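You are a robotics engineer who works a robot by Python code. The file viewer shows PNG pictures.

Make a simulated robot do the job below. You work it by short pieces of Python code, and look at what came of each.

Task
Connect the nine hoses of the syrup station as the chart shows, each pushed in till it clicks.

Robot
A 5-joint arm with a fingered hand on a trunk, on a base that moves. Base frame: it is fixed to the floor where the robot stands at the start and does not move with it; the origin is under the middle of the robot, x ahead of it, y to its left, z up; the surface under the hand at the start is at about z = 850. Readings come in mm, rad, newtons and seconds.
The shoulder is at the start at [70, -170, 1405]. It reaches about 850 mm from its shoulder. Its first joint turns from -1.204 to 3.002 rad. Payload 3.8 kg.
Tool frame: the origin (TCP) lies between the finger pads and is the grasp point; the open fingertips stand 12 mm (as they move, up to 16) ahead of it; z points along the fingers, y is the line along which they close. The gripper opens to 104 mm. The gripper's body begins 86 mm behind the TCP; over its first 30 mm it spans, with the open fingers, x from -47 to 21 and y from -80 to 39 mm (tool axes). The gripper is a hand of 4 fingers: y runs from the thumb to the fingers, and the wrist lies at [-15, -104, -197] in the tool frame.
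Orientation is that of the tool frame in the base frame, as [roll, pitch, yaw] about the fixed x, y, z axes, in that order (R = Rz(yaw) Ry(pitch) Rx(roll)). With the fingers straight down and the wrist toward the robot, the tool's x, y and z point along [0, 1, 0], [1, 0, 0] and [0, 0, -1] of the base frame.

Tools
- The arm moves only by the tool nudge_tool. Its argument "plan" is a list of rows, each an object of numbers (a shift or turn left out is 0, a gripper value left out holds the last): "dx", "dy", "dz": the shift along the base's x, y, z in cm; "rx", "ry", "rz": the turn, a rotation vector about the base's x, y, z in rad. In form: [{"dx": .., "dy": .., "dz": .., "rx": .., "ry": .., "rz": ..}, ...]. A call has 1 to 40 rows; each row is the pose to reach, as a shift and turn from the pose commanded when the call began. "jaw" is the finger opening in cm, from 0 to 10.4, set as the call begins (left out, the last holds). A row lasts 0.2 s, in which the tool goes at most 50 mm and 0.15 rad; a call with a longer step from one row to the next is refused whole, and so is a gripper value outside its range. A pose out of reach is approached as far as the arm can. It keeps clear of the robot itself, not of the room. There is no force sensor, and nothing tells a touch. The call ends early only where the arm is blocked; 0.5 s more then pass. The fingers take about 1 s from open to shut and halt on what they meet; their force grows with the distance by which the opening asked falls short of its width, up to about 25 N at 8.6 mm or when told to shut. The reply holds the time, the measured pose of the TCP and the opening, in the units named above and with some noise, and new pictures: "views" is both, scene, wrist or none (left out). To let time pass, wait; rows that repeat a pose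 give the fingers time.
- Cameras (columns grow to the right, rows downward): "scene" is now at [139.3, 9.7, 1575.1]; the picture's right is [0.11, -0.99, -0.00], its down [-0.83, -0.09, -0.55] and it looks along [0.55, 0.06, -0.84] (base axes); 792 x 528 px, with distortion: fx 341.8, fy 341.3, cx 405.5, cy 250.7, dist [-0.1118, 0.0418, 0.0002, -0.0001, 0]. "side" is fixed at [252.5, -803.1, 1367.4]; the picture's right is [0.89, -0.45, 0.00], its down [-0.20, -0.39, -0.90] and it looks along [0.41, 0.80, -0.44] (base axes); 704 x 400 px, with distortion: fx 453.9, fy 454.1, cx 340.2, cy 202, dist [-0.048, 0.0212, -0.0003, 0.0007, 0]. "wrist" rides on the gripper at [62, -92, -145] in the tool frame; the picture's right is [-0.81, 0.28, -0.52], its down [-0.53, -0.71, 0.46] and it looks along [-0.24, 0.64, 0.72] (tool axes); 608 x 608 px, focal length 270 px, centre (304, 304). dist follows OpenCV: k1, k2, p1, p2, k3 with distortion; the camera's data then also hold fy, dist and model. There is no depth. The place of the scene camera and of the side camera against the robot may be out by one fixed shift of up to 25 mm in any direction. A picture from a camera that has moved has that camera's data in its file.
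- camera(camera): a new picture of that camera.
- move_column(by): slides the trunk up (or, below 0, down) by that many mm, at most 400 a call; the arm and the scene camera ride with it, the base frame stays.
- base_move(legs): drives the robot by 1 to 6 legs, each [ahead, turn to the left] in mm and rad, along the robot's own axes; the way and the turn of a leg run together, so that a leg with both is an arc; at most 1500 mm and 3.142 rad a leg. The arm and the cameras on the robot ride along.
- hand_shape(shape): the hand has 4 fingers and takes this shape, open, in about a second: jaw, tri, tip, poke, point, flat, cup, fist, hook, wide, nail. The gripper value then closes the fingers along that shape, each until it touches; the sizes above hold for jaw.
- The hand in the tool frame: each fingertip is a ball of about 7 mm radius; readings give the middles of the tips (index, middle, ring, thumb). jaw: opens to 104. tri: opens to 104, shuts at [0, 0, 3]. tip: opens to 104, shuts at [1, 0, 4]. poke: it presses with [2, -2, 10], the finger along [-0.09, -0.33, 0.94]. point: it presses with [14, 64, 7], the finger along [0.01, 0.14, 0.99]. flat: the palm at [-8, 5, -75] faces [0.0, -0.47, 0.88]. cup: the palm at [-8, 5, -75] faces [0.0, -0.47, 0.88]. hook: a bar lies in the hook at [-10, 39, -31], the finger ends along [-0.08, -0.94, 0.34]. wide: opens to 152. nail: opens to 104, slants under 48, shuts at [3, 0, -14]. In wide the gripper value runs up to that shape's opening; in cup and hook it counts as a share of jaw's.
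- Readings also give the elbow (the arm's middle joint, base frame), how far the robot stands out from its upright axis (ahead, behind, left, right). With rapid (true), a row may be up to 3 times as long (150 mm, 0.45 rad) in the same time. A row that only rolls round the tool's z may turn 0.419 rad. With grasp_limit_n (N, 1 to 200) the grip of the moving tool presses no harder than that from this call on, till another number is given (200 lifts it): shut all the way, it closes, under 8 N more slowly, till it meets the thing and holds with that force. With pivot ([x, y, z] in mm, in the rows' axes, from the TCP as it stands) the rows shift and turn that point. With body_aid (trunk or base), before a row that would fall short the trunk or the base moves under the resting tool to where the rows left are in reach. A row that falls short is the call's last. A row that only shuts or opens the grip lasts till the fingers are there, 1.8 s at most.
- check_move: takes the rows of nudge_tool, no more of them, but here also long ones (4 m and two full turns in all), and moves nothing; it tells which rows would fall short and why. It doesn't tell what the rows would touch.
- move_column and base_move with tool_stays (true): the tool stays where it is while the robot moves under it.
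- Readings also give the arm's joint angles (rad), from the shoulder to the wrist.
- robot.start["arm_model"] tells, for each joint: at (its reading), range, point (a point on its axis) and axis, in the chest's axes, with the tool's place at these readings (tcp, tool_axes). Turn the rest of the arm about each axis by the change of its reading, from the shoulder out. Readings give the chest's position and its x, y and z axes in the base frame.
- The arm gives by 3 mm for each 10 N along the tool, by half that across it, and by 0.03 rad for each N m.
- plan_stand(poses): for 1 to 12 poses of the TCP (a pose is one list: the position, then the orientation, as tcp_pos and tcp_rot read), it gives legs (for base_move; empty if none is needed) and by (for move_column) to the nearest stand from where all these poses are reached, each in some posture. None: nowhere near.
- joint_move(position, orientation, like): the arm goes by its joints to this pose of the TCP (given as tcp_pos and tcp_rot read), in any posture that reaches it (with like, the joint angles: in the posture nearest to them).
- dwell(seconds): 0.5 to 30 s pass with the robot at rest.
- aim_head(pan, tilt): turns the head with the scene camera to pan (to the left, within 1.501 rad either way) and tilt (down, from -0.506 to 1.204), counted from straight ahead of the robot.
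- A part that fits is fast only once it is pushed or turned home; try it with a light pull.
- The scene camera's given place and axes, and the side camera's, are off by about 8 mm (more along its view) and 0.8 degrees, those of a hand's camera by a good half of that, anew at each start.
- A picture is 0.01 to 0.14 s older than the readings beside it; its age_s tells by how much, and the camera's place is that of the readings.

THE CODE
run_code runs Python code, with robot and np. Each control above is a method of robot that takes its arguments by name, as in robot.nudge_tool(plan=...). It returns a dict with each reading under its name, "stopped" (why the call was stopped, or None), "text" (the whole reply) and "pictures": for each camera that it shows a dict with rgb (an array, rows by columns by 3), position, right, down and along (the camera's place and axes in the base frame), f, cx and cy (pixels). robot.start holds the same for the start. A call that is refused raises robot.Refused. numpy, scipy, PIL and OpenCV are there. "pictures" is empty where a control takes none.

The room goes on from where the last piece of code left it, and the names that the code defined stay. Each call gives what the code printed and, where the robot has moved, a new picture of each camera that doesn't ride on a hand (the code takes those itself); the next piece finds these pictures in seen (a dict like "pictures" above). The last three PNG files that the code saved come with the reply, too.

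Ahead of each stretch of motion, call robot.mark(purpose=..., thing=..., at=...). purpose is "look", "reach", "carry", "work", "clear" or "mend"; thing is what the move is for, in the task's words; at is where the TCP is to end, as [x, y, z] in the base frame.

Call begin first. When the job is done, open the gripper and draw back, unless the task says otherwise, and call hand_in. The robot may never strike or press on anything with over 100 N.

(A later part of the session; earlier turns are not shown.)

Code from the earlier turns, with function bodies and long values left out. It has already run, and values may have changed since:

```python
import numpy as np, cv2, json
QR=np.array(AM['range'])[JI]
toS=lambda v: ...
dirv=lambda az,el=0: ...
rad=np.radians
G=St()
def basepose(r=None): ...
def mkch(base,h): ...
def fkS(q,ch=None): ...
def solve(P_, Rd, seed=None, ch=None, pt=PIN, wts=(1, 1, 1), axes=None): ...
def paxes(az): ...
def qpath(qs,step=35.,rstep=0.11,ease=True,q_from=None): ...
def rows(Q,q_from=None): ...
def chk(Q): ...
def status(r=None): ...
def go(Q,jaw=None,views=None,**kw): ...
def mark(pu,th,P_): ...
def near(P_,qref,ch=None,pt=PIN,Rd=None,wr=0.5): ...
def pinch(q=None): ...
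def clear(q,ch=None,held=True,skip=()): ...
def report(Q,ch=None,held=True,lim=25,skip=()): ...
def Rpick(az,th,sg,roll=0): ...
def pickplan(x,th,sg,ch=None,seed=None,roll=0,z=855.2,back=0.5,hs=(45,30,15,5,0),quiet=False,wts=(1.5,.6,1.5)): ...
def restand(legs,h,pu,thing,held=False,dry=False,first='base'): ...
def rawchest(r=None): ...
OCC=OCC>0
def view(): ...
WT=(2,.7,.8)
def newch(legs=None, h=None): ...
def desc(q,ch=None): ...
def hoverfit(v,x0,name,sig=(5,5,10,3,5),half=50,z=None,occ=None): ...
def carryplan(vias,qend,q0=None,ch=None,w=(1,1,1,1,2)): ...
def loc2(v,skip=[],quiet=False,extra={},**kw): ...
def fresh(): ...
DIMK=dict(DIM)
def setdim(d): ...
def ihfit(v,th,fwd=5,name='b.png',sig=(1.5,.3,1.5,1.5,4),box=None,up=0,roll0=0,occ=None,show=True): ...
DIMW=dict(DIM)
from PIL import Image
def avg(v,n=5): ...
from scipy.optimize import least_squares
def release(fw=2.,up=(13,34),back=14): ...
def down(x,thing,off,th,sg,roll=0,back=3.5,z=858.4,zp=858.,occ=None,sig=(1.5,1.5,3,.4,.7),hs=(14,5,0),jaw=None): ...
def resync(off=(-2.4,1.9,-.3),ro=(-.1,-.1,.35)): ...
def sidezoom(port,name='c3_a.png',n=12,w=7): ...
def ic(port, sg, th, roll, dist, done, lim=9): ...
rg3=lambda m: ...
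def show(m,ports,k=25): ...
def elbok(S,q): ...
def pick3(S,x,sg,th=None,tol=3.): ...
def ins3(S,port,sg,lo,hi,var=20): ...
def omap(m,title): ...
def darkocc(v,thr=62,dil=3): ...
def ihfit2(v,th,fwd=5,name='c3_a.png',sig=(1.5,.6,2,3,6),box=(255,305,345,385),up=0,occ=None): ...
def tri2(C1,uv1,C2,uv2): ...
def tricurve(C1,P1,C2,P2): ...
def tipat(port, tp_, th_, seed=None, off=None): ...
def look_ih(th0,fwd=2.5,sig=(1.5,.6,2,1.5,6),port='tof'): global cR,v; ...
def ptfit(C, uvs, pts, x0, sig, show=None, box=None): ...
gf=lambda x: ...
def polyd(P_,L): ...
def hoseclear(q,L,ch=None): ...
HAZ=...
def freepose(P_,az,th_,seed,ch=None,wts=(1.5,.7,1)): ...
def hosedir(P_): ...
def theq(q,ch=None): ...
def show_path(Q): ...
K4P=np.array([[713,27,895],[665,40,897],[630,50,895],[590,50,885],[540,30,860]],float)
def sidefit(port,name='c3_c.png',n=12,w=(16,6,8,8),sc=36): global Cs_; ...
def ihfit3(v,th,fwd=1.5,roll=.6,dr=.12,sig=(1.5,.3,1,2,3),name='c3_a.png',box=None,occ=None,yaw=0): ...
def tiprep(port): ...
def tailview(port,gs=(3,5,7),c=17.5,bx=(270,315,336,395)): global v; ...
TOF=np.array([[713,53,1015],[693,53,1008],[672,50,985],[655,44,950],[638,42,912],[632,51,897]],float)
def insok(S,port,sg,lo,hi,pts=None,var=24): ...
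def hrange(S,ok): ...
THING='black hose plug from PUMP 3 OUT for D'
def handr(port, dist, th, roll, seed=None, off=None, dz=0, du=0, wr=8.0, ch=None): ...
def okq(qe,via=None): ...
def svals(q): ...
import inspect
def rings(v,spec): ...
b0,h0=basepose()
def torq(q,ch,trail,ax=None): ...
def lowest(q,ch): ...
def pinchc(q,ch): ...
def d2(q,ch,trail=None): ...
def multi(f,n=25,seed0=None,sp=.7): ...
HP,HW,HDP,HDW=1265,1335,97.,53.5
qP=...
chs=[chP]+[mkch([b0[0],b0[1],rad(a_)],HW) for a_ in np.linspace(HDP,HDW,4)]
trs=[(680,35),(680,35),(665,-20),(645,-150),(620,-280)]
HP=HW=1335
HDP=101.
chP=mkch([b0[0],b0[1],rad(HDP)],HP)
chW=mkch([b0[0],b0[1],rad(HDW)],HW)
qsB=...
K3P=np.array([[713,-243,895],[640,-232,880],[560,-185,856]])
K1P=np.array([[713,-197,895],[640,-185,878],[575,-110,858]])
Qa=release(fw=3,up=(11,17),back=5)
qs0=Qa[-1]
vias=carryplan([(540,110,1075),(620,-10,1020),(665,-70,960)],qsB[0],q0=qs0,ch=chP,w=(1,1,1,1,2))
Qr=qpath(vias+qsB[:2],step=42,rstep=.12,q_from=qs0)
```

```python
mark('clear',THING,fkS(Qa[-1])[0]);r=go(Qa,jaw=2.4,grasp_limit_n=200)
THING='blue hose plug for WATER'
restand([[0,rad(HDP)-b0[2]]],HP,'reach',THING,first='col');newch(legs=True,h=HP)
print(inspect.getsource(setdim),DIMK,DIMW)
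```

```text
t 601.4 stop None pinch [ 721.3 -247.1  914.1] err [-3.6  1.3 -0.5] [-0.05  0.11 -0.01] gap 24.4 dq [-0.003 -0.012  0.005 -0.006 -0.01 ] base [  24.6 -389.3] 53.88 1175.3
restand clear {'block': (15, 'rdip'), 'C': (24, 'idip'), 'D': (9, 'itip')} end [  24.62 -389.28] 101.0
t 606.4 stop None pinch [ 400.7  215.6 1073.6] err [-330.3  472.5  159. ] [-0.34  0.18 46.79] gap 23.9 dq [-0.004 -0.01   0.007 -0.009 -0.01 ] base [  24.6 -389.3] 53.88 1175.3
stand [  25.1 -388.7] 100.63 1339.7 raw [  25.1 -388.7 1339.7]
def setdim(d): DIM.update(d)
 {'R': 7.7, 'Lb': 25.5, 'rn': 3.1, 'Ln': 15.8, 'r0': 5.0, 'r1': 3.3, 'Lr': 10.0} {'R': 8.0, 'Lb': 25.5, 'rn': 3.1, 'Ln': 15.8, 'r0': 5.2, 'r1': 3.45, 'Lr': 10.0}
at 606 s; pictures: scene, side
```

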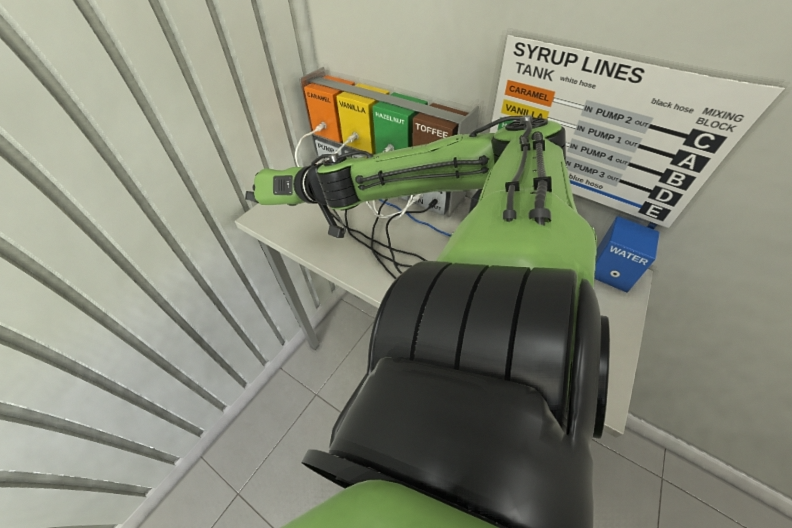

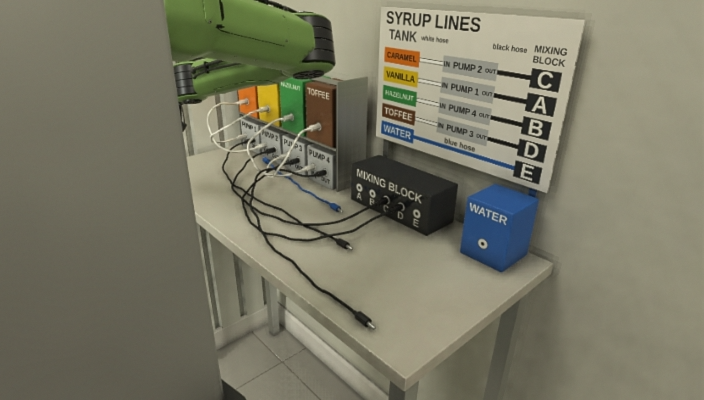

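```python
status();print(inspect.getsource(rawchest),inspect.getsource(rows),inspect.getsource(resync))
print([ (np.round(toS(np.array(l['chest']['position'] if isinstance(l.get('chest'),dict) else l.get('chest_pos',[0,0,0]))),1)) for l in G.log[-4:]] if 0 else [k for k in G.r if k!='pictures'])
for l in G.log[-4:]+[G.r]: print(rawchest(l)[0].round(1))
v=fresh();Image.fromarray(v['C']['rgb']).resize((1216,1216),Image.BICUBIC).save('c3_b.png')
Image.fromarray(seen['side']['rgb'][80:340,180:560]).resize((1520,1040),Image.BICUBIC).save('c3_a.png')
```

```text
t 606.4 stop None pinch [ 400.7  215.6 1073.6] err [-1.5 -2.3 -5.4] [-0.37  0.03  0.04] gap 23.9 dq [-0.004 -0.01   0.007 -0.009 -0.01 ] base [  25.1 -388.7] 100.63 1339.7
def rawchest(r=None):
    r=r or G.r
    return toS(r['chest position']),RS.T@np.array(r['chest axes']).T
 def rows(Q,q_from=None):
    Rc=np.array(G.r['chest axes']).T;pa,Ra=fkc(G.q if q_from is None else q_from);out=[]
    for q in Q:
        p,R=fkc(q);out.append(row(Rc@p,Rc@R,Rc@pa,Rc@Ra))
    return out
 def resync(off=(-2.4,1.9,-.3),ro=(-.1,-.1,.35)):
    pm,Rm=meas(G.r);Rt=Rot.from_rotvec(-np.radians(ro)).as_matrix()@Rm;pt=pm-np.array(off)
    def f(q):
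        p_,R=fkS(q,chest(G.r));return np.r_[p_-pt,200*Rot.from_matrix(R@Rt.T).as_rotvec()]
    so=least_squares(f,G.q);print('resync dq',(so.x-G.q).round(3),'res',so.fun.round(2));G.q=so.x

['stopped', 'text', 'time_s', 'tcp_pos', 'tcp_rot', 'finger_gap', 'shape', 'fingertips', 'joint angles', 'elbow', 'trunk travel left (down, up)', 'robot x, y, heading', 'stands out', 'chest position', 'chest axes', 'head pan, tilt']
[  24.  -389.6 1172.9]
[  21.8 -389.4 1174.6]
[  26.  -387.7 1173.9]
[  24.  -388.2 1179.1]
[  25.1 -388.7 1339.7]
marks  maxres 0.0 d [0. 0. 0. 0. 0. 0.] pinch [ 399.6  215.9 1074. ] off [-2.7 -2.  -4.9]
at 606 s; pictures: c3_b.png, c3_a.png
```

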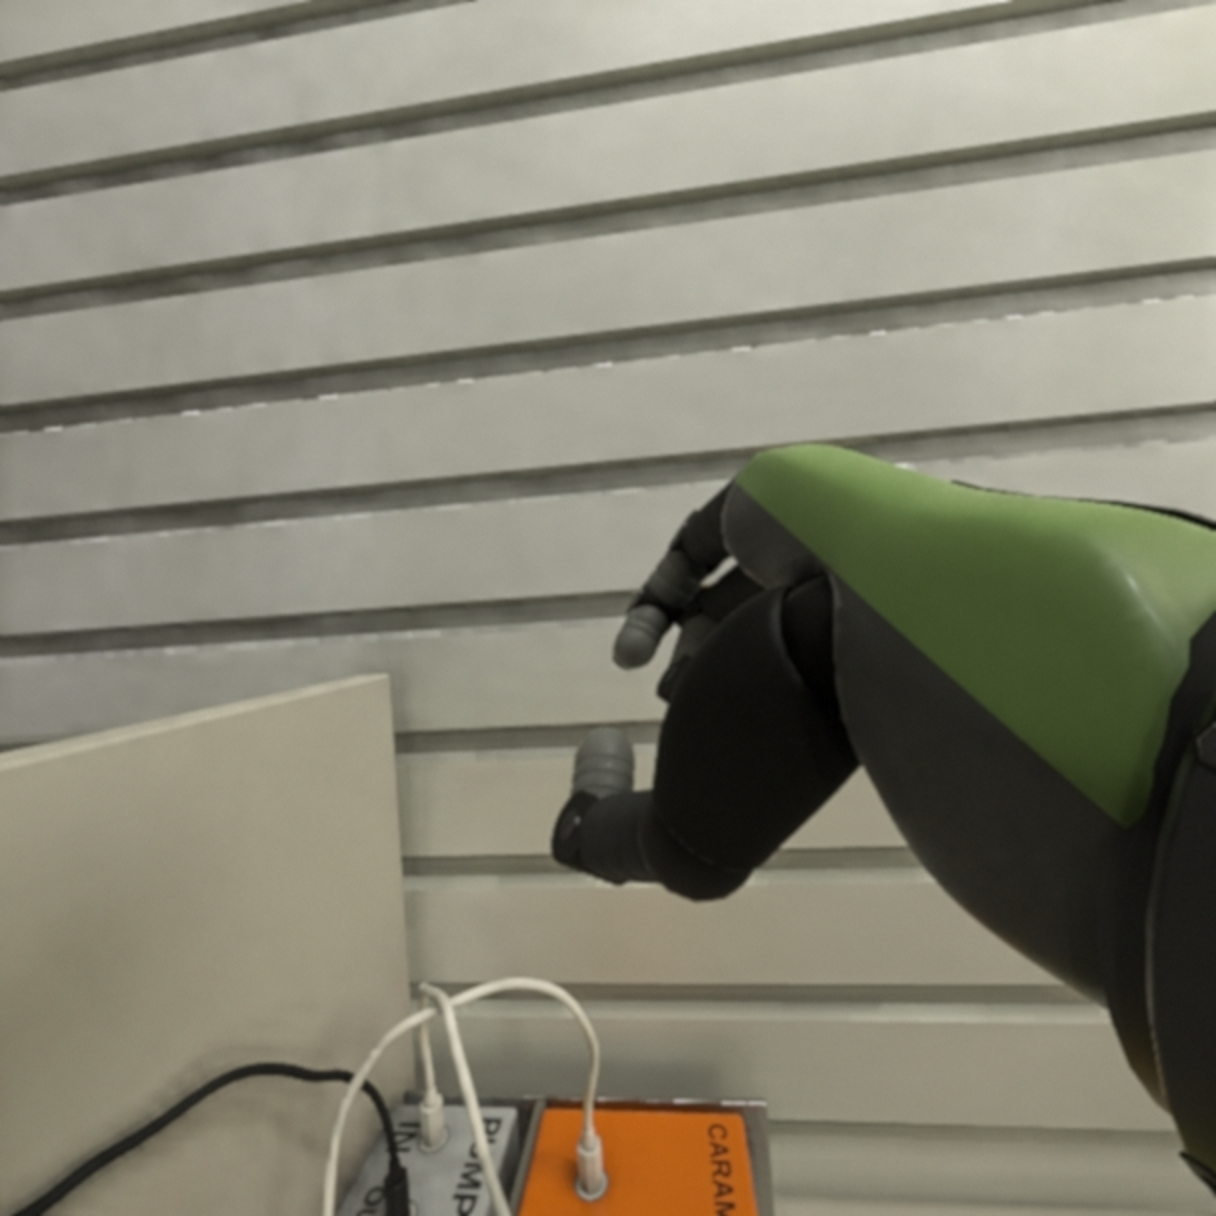

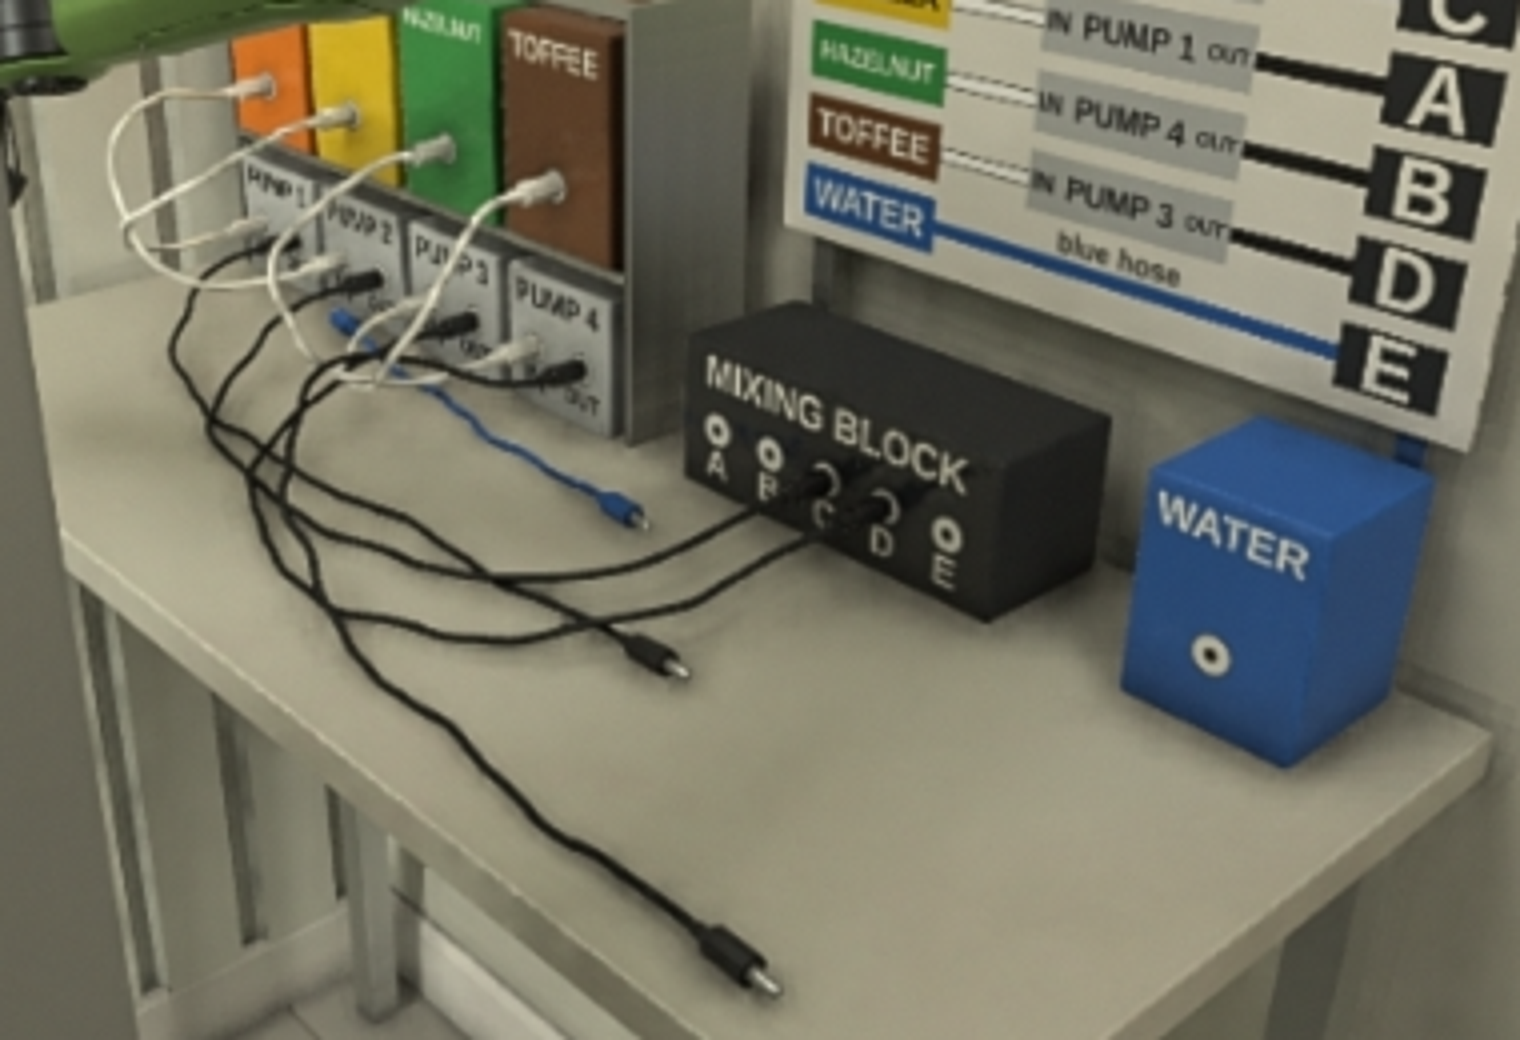

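```python
G.ch=mkch([24.6,-389.3,basepose()[0][2]],1335.);status();chP=G.ch;setdim(DIMW)
OFFh=np.array([-2.,0.5,-.6])
qsB=pickplan(np.array((684,-90,-94.))-[OFFh[0],OFFh[1],0],44.,-1,seed=np.array([.2,.9,.6,-1.5,1.05]),roll=-3,z=858.8,back=6,hs=(60,24,0),wts=WT)
vias=carryplan([(545,105,1070),(622,-12,1020),(663,-70,960)],qsB[0],w=(1,1,1,1,2))
Qr=qpath(vias+qsB[:2],step=42,rstep=.12)
print(len(Qr),min(svals(q) for q in Qr),[min(hoseclear(q,L) for q in Qr) for L in (HAZ,TOF,K4P)]);report(Qr,held=False);s=chk(Qr);print(s)
if 'every' in s:
    mark('reach',THING,fkS(Qr[-1])[0]);r=go(Qr,jaw=2.6,views='wrist');v=avg(loc2(view()),2)
    x,g=hoverfit(v,(684,-90,-94),'c3_a.png',z=858.2);Image.fromarray(v['C']['rgb']).resize((1216,1216),Image.BICUBIC).save('c3_b.png')
```

```text
t 606.4 stop None pinch [ 400.7  215.6 1073.6] err [-1.1 -1.6 -0.7] [-0.37  0.03  0.04] gap 23.9 dq [-0.004 -0.01   0.007 -0.009 -0.01 ] base [  24.6 -389.3] 100.63 1335.0
pick q [ 0.22  0.88  0.59 -1.47  1.06] err roll,pitch,yaw [-0.1 -1.9  0.6] 0.07
q [-0.33  1.31  1.93 -1.46  0.64] pinch [ 546.  107. 1069.] az -12 el 21 roll -5 cam [ 381.   35. 1080.] wrist [ 383.   21. 1171.] elbow [ 501. -229. 1243.]
q [-0.11  1.09  1.53 -1.93  0.77] pinch [ 624.  -11. 1019.] az -62 el 19 roll -5 cam [ 464.   72. 1035.] wrist [ 456.   59. 1125.] elbow [ 471. -222. 1175.]
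q [ 0.18  0.97  0.9  -1.9   0.89] pinch [664. -70. 960.] az -93 el 16 roll -2 cam [573.  83. 988.] wrist [ 564.   72. 1079.] elbow [ 442. -175. 1152.]
26 27.401813121695273 [(31, 'cam'), (16, 'palm2'), (26, 'cam')]
clear block/ipip:7@24 block/imid:15@24 block/mpip:20@24 block/rpip:23@24 block/idip:25@24 table/tip2:25@25 | margin 0.08
every row is in reach
t 612.1 stop None pinch [685.4 -87.1 880.7] err [-1.1 -2.6 -2.1] [-0.02  0.36  0.01] gap 26.3 dq [-0.002 -0.009 -0.012  0.014  0.004] base [  24.6 -389.3] 100.63 1335.0
marks  maxres 0.0 d [0. 0. 0. 0. 0. 0.] pinch [686.2 -86.2 881.1] off [-0.3 -1.7 -1.7]
table fit [682.3 -93.1 -96.  857.8   1.6   0.3] 259.6
at 612 s; pictures: scene, side, c3_a.png, c3_b.png
```

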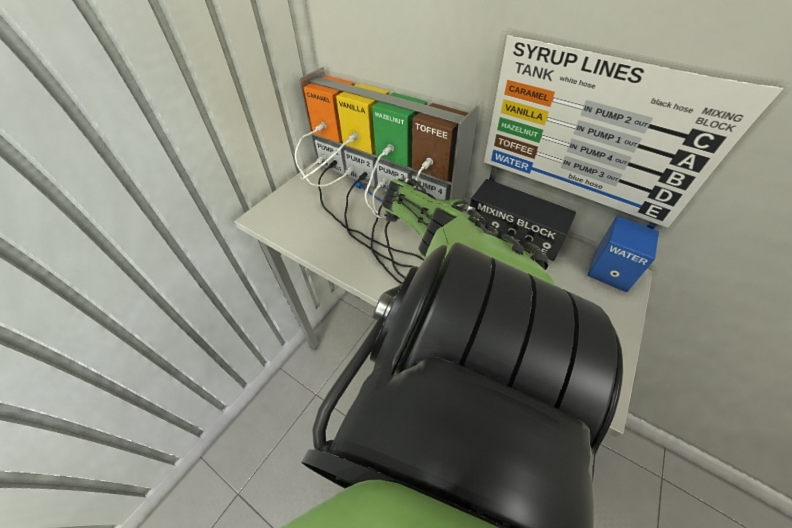

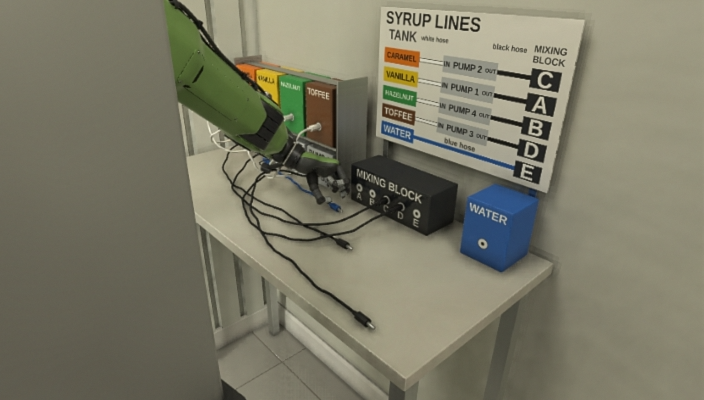

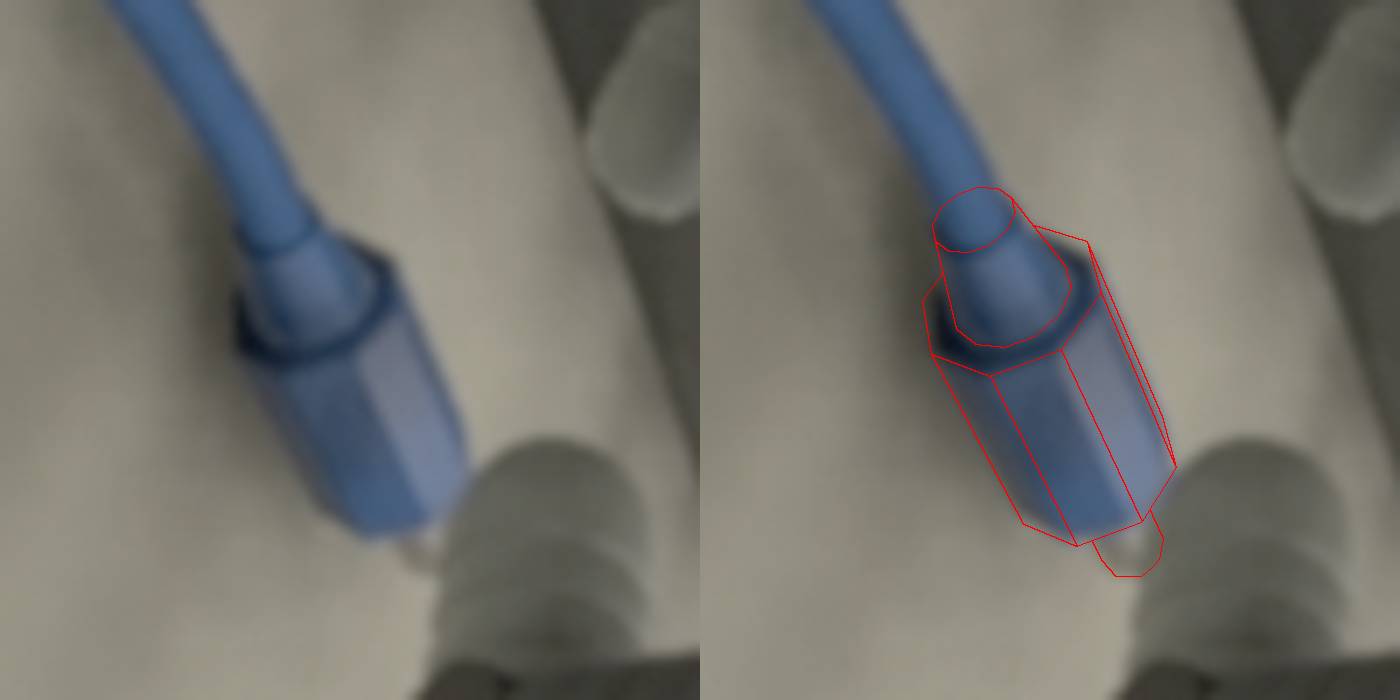

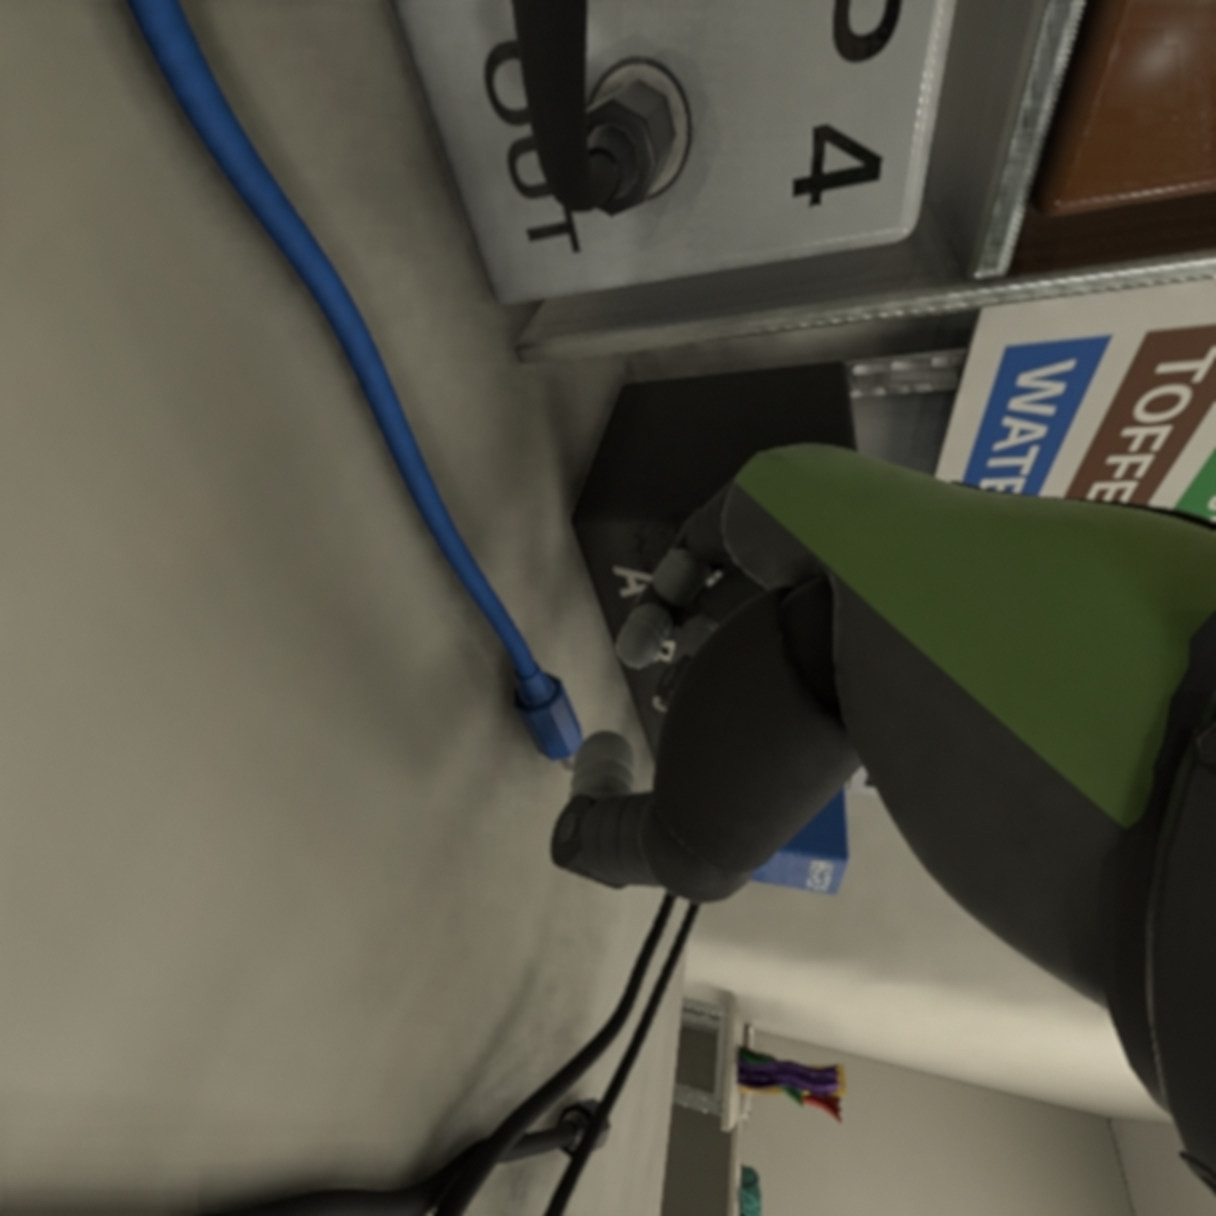

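```python
setdim(DIMK);x,g=hoverfit(v,x[:3],None,z=857.7,sig=(3,3,4,.6,1.5))
offh=v['off'].copy();print(offh)
x,g,v=down(x,THING,offh,44,-1,roll=-3,back=6,z=858.0,zp=857.7,occ=OCC,jaw=2.4)
```

```text
table fit [681.6 -92.  -95.7 858.5   1.    0.3] 253.2
[-0.25 -1.71 -1.7 ]
pick q [ 0.23  0.88  0.58 -1.49  1.07] err roll,pitch,yaw [-0.1 -2.   0.6] 0.07
t 613.0 stop None pinch [681.1 -87.1 857.9] err [-1.3 -2.7 -1.9] [ 0.17  0.2  -0.05] gap 24.7 dq [-0.001 -0.009 -0.013  0.016  0.006] base [  24.6 -389.3] 100.63 1335.0
marks  maxres 0.0 d [0. 0. 0. 0. 0. 0.] pinch [681.6 -86.1 857.8] off [-0.8 -1.7 -1.9]
table fit [681.3 -92.3 -95.6 857.9   0.6   0.4] 204.6
tips z [859.8, 858.4] tips-plug (fwd,left,up) [-6.1  0.8  1.2] PIN-plug [-6.2 -0.2 -0.1]
at 613 s; pictures: scene, side, c3_a.png
```

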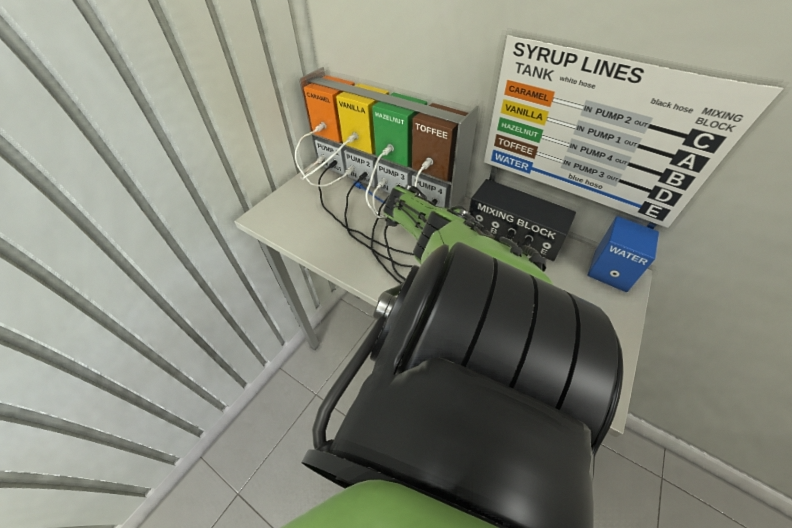

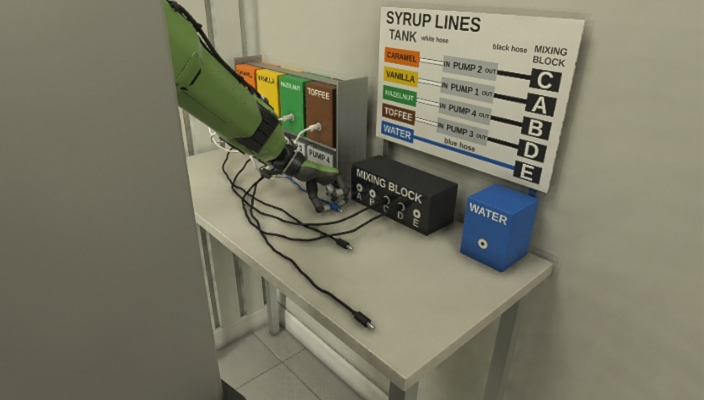

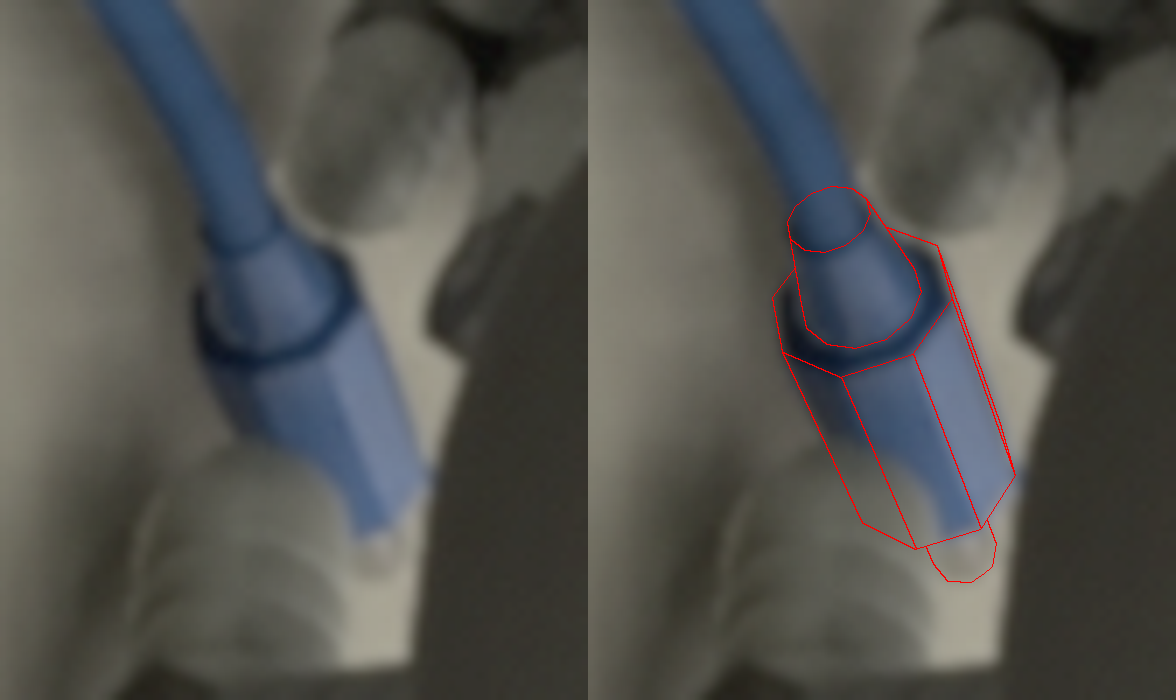

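```python
q=near(pinch()+[0,0,-.6],G.q,wr=2)
mark('reach',THING,fkS(q)[0]);r=go([q,q,q],jaw=0,grasp_limit_n=6,views='wrist');v=avg(loc2(view()),3)
x=ihfit(v,42.5,fwd=6,sig=(1.5,.3,1.2,2,3),name='c3_a.png',roll0=.4)
```

```text
t 614.3 stop None pinch [681.3 -86.7 857.6] err [-1.1 -2.2 -1.6] [0.1  0.19 0.03] gap 13.0 dq [ 0.001 -0.008 -0.013  0.016  0.006] base [  24.6 -389.3] 100.63 1335.0
marks  maxres 0.0 d [0. 0. 0. 0. 0. 0.] pinch [681.8 -85.6 857.6] off [-0.6 -1.2 -1.5]
ih fit [-0.2  0.  -0.2 -1.   0.9  0.4] 188
plug centre vs tips (fwd,left,up) [ 5.6 -0.5 -0.6] yaw -1.4 theta 41.5 tip dist 27.1
at 614 s; pictures: scene, side, c3_a.png
```

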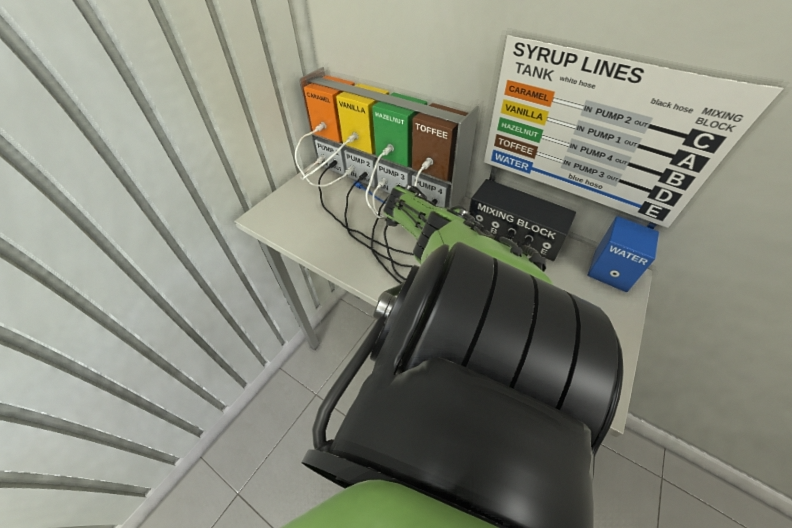

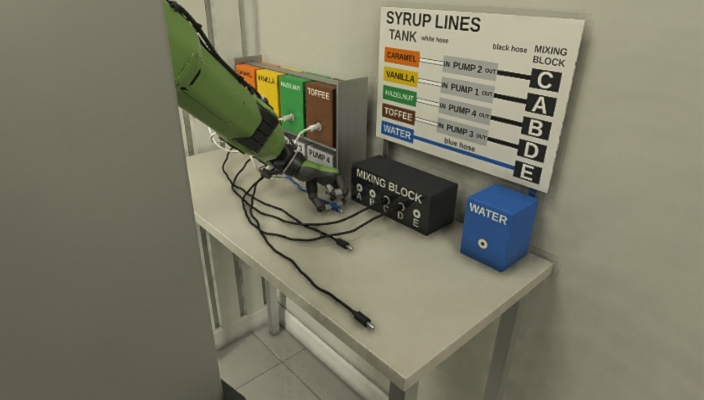

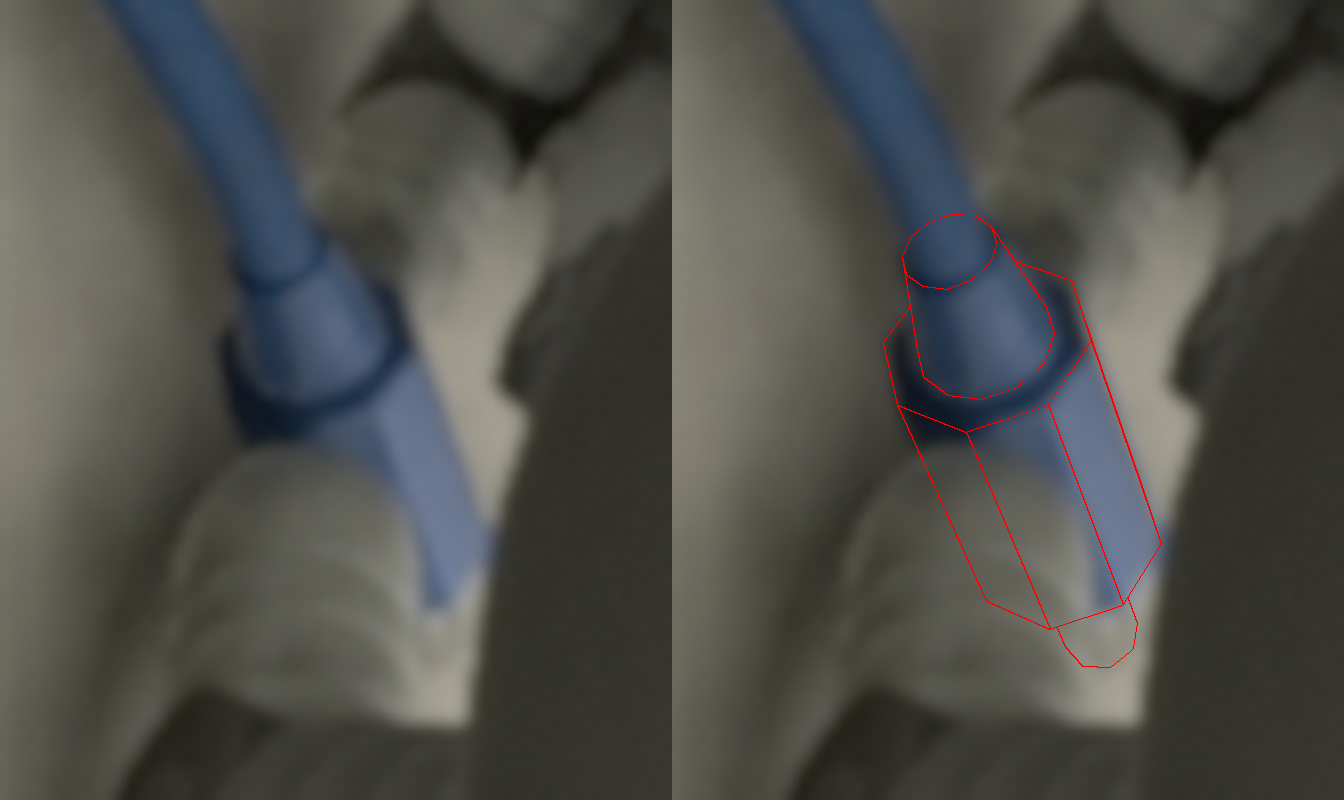

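```python
AXP=G.ax.copy();YP=G.Rp[:,1].copy();chP=G.ch;HDP=np.degrees(basepose()[0][2])
chs=[mkch([24.6,-389.3,rad(a_)],1335) for a_ in np.linspace(HDP,HDW,4)];trs=[(685,40),(665,-10),(645,-140),(620,-270)];chW=chs[-1]
def optpath(q0,Ps,qend,ch,trail,init,wp=1/8.,wt=1.,ws=3.,minz=None,endterm=None,qlo=None):
    n=len(Ps);lo_=QR[:,0]+.13;lo_[2]=.5;hi_=QR[:,1]-.13
    def f(x):
        K=x.reshape(n,5);A=np.vstack([q0,K]+([qend] if qend is not None else []));o=[]
        for i,(q,P_) in enumerate(zip(K,Ps)):
            o+=list((pinchc(q,ch)-P_)*wp)+[wt*torq(q,ch,trail[i]),max(0,(minz[i] if minz else 0)-lowest(q,ch))/3,max(0,40-svals(q))/5]
        o+=list((np.diff(A,axis=0)*ws*.5).ravel())+list((np.diff(A,2,axis=0)*ws*.5).ravel())
        if endterm: o+=list(endterm(K[-1]))
        return np.array(o)
    so=least_squares(f,np.clip(init,lo_+.01,hi_-.01).ravel(),bounds=(np.tile(lo_,n),np.tile(hi_,n)),max_nfev=60);return so.x.reshape(n,5)
qL=near(pinch()+[-1,-2,14],G.q,wr=1);qA0=np.array([-.86,1.21,2.0,-1.86,.45])
Ps=[(668,-105,905),(645,-125,935),(612,-142,958),(575,-155,975)]
K=optpath(qL,Ps,None,chP,[(688,30),(688,35),(686,40),(685,40)],np.array([qL+(qA0-qL)*t for t in (.2,.45,.75,1)]),minz=[880,900,915,925],endterm=lambda q:[torq(q,c_,t_) for c_,t_ in zip(chs[1:],trs[1:])])
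QA=qpath([qL]+list(K),step=26,rstep=.09)
for q in QA[::2]: print(d2(q,chP,(688,35)),[hoseclear(q,L)[0] for L in (HAZ,TOF,K4P,K1P)])
report(QA);print(len(QA),chk(QA))
for c_,t_ in zip(chs,trs): print('  ',d2(K[-1],c_,t_))
```

```text
q [ 0.23  0.88  0.59 -1.53  1.07] pinch [682. -86. 867.] az -96 el 1 roll -3 low 859 sv 75 torque -1.0 [29, 15, 16, 62]
q [ 0.2   0.9   0.69 -1.6   0.94] pinch [678. -83. 884.] az -91 el 6 roll 0 low 876 sv 81 torque -1.9 [34, 18, 27, 63]
q [ 0.16  0.9   0.74 -1.62  0.79] pinch [675. -87. 889.] az -84 el 12 roll 4 low 880 sv 83 torque -1.7 [47, 21, 29, 59]
q [ 0.12  0.9   0.8  -1.64  0.63] pinch [673. -93. 893.] az -76 el 18 roll 10 low 882 sv 86 torque -1.4 [50, 22, 34, 55]
q [ 0.07  0.91  0.85 -1.65  0.48] pinch [ 671. -100.  897.] az -68 el 23 roll 15 low 883 sv 88 torque -1.1 [54, 24, 42, 53]
q [ 0.01  0.91  0.93 -1.67  0.34] pinch [ 668. -106.  904.] az -58 el 27 roll 21 low 883 sv 93 torque -0.7 [61, 28, 48, 55]
q [-0.07  0.92  1.05 -1.73  0.21] pinch [ 661. -113.  916.] az -48 el 32 roll 27 low 888 sv 99 torque -0.4 [73, 37, 57, 61]
q [-0.17  0.94  1.2  -1.79  0.11] pinch [ 652. -121.  930.] az -37 el 35 roll 32 low 895 sv 107 torque -0.3 [93, 53, 70, 67]
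q [-0.29  0.97  1.37 -1.84  0.03] pinch [ 640. -129.  942.] az -25 el 37 roll 36 low 902 sv 113 torque -0.3 [122, 75, 85, 68]
q [-0.42  1.    1.54 -1.87 -0.03] pinch [ 625. -137.  954.] az -12 el 38 roll 40 low 910 sv 116 torque -0.4 [143, 93, 101, 64]
q [-0.57  1.05  1.72 -1.88 -0.04] pinch [ 607. -145.  964.] az 0 el 37 roll 44 low 916 sv 111 torque -0.9 [164, 115, 120, 56]
q [-0.72  1.11  1.9  -1.88  0.01] pinch [ 585. -153.  972.] az 9 el 35 roll 46 low 923 sv 99 torque -1.9 [188, 144, 139, 59]
clear table/tip2:9@0 table/ttip:10@0 table/plug:10@0 table/itip:11@0 block/ipip:12@0 table/idip:15@0 table/ntip:17@0 block/imid:21@0 table/imid:23@0 | margin 0.13
24 every row is in reach
   q [-0.76  1.12  1.94 -1.88  0.02] pinch [ 579. -156.  973.] az 11 el 35 roll 47 low 924 sv 96 torque -2.1
   q [-0.76  1.12  1.94 -1.88  0.02] pinch [ 622. -315.  973.] az -4 el 35 roll 47 low 924 sv 96 torque 0.3
   q [-0.76  1.12  1.94 -1.88  0.02] pinch [ 620. -479.  973.] az -20 el 35 roll 47 low 924 sv 96 torque 0.8
   q [-0.76  1.12  1.94 -1.88  0.02] pinch [ 573. -637.  973.] az -35 el 35 roll 47 low 924 sv 96 torque 0.9
at 614 s; pictures: scene, side
```

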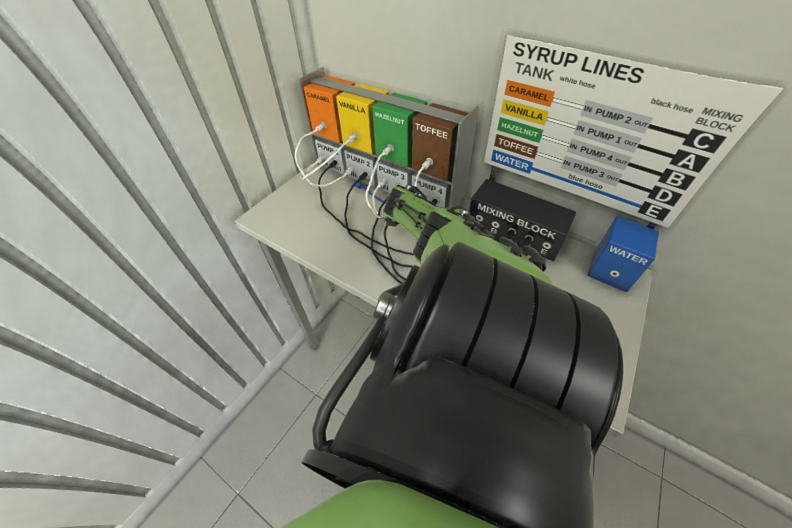

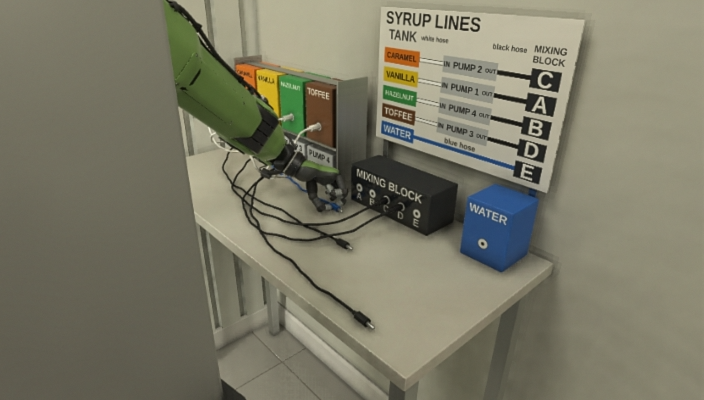

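```python
Ps=[(668,-108,905),(648,-135,932),(622,-165,948),(597,-192,958)];qA0=np.array([-.95,1.17,1.9,-1.86,.7])
def azq(q,ch):
    a_=fkS(q,ch)[1]@AXP;return np.degrees(np.arctan2(a_[1],a_[0]))
K=optpath(qL,Ps,None,chP,[(688,30),(688,35),(686,40),(685,40)],np.array([qL+(qA0-qL)*t for t in (.2,.45,.75,1)]),minz=[880,900,915,920],ws=2.2,endterm=lambda q:[torq(q,c_,t_) for c_,t_ in zip(chs[1:],trs[1:])]+[(azq(q,chP)+30)/6])
QA=qpath([qL]+list(K),step=26,rstep=.09)
for q in QA[::2]: print(d2(q,chP,(688,35)),[hoseclear(q,L)[0] for L in (HAZ,TOF,K4P,K1P,K3P)])
report(QA);print(len(QA),chk(QA))
for c_,t_ in zip(chs,trs): print('  ',d2(K[-1],c_,t_))
restand([[0,rad(HDW-HDP)]],None,'carry',THING,held=True,dry=K[-1])
```

```text
q [ 0.23  0.88  0.59 -1.53  1.07] pinch [682. -86. 867.] az -96 el 1 roll -3 low 859 sv 75 torque -1.0 [29, 15, 16, 62, 122]
q [ 0.2   0.9   0.68 -1.6   0.94] pinch [677. -83. 884.] az -91 el 6 roll 0 low 876 sv 81 torque -1.8 [33, 17, 27, 62, 122]
q [ 0.17  0.9   0.73 -1.62  0.78] pinch [674. -87. 889.] az -84 el 12 roll 4 low 880 sv 83 torque -1.7 [46, 20, 29, 58, 116]
q [ 0.13  0.9   0.78 -1.63  0.63] pinch [673. -93. 892.] az -77 el 18 roll 10 low 882 sv 85 torque -1.4 [49, 21, 34, 55, 110]
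q [ 0.09  0.9   0.83 -1.64  0.48] pinch [ 671. -100.  896.] az -68 el 23 roll 16 low 882 sv 87 torque -1.0 [52, 23, 41, 53, 104]
q [ 0.03  0.91  0.9  -1.67  0.33] pinch [ 669. -107.  902.] az -59 el 27 roll 22 low 882 sv 91 torque -0.6 [58, 28, 47, 54, 100]
q [-0.07  0.92  1.04 -1.73  0.22] pinch [ 662. -117.  915.] az -49 el 32 roll 26 low 887 sv 99 torque -0.3 [72, 39, 58, 58, 97]
q [-0.21  0.95  1.22 -1.82  0.15] pinch [ 650. -133.  931.] az -39 el 37 roll 30 low 898 sv 109 torque -0.3 [100, 63, 78, 63, 95]
q [-0.4   0.99  1.45 -1.86  0.17] pinch [ 637. -149.  945.] az -28 el 40 roll 31 low 908 sv 115 torque -0.6 [145, 96, 103, 61, 91]
q [-0.62  1.05  1.67 -1.88  0.26] pinch [ 619. -172.  953.] az -18 el 42 roll 31 low 915 sv 112 torque -1.2 [181, 131, 131, 51, 80]
q [-0.75  1.08  1.78 -1.88  0.46] pinch [ 608. -189.  952.] az -21 el 42 roll 26 low 918 sv 106 torque -2.0 [205, 155, 151, 47, 71]
clear table/tip2:9@0 table/ttip:10@0 table/plug:10@0 table/itip:11@0 block/ipip:12@0 table/idip:15@0 table/ntip:17@0 block/imid:21@0 table/imid:23@0 | margin 0.13
22 every row is in reach
   q [-0.78  1.09  1.8  -1.88  0.5 ] pinch [ 606. -192.  951.] az -22 el 41 roll 25 low 919 sv 105 torque -2.1
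   q [-0.78  1.09  1.8  -1.88  0.5 ] pinch [ 638. -357.  951.] az -37 el 41 roll 25 low 919 sv 105 torque -0.6
   q [-0.78  1.09  1.8  -1.88  0.5 ] pinch [ 624. -524.  951.] az -53 el 41 roll 25 low 919 sv 105 torque -0.1
   q [-0.78  1.09  1.8  -1.88  0.5 ] pinch [ 565. -682.  951.] az -69 el 41 roll 25 low 919 sv 105 torque -0.0
restand clear {} end [  24.6 -389.3] 53.5
at 614 s; pictures: scene, side
```

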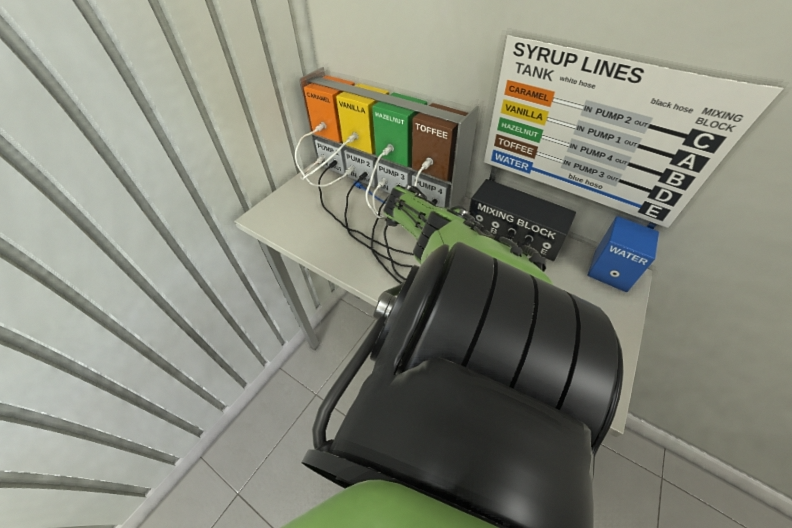

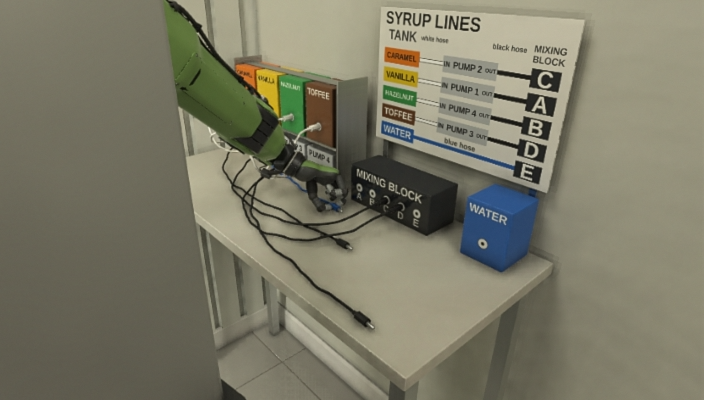

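```python
mark('carry',THING,fkS(QA[-1])[0]);r=go(QA,grasp_limit_n=13,views='wrist');v=avg(view(),2)
x=ihfit(v,41,fwd=6,sig=(1.5,.3,1.2,2,6),name='c3_a.png',roll0=.4);Image.fromarray(v['C']['rgb']).save('c3_b.png')
```

```text
t 619.3 stop None pinch [ 606.8 -195.   951.7] err [ 0.5 -2.8  0.4] [-0.3   0.42 -0.71] gap 11.1 dq [ 0.006 -0.013 -0.006 -0.001 -0.007] base [  24.6 -389.3] 100.63 1335.0
ih fit [-1.3  0.1 -0.4 -4.7  0.3  0.4] 199
plug centre vs tips (fwd,left,up) [ 4.5 -0.8 -0.4] yaw -4.7 theta 40.3 tip dist 26.6
at 619 s; pictures: scene, side, c3_a.png, c3_b.png
```

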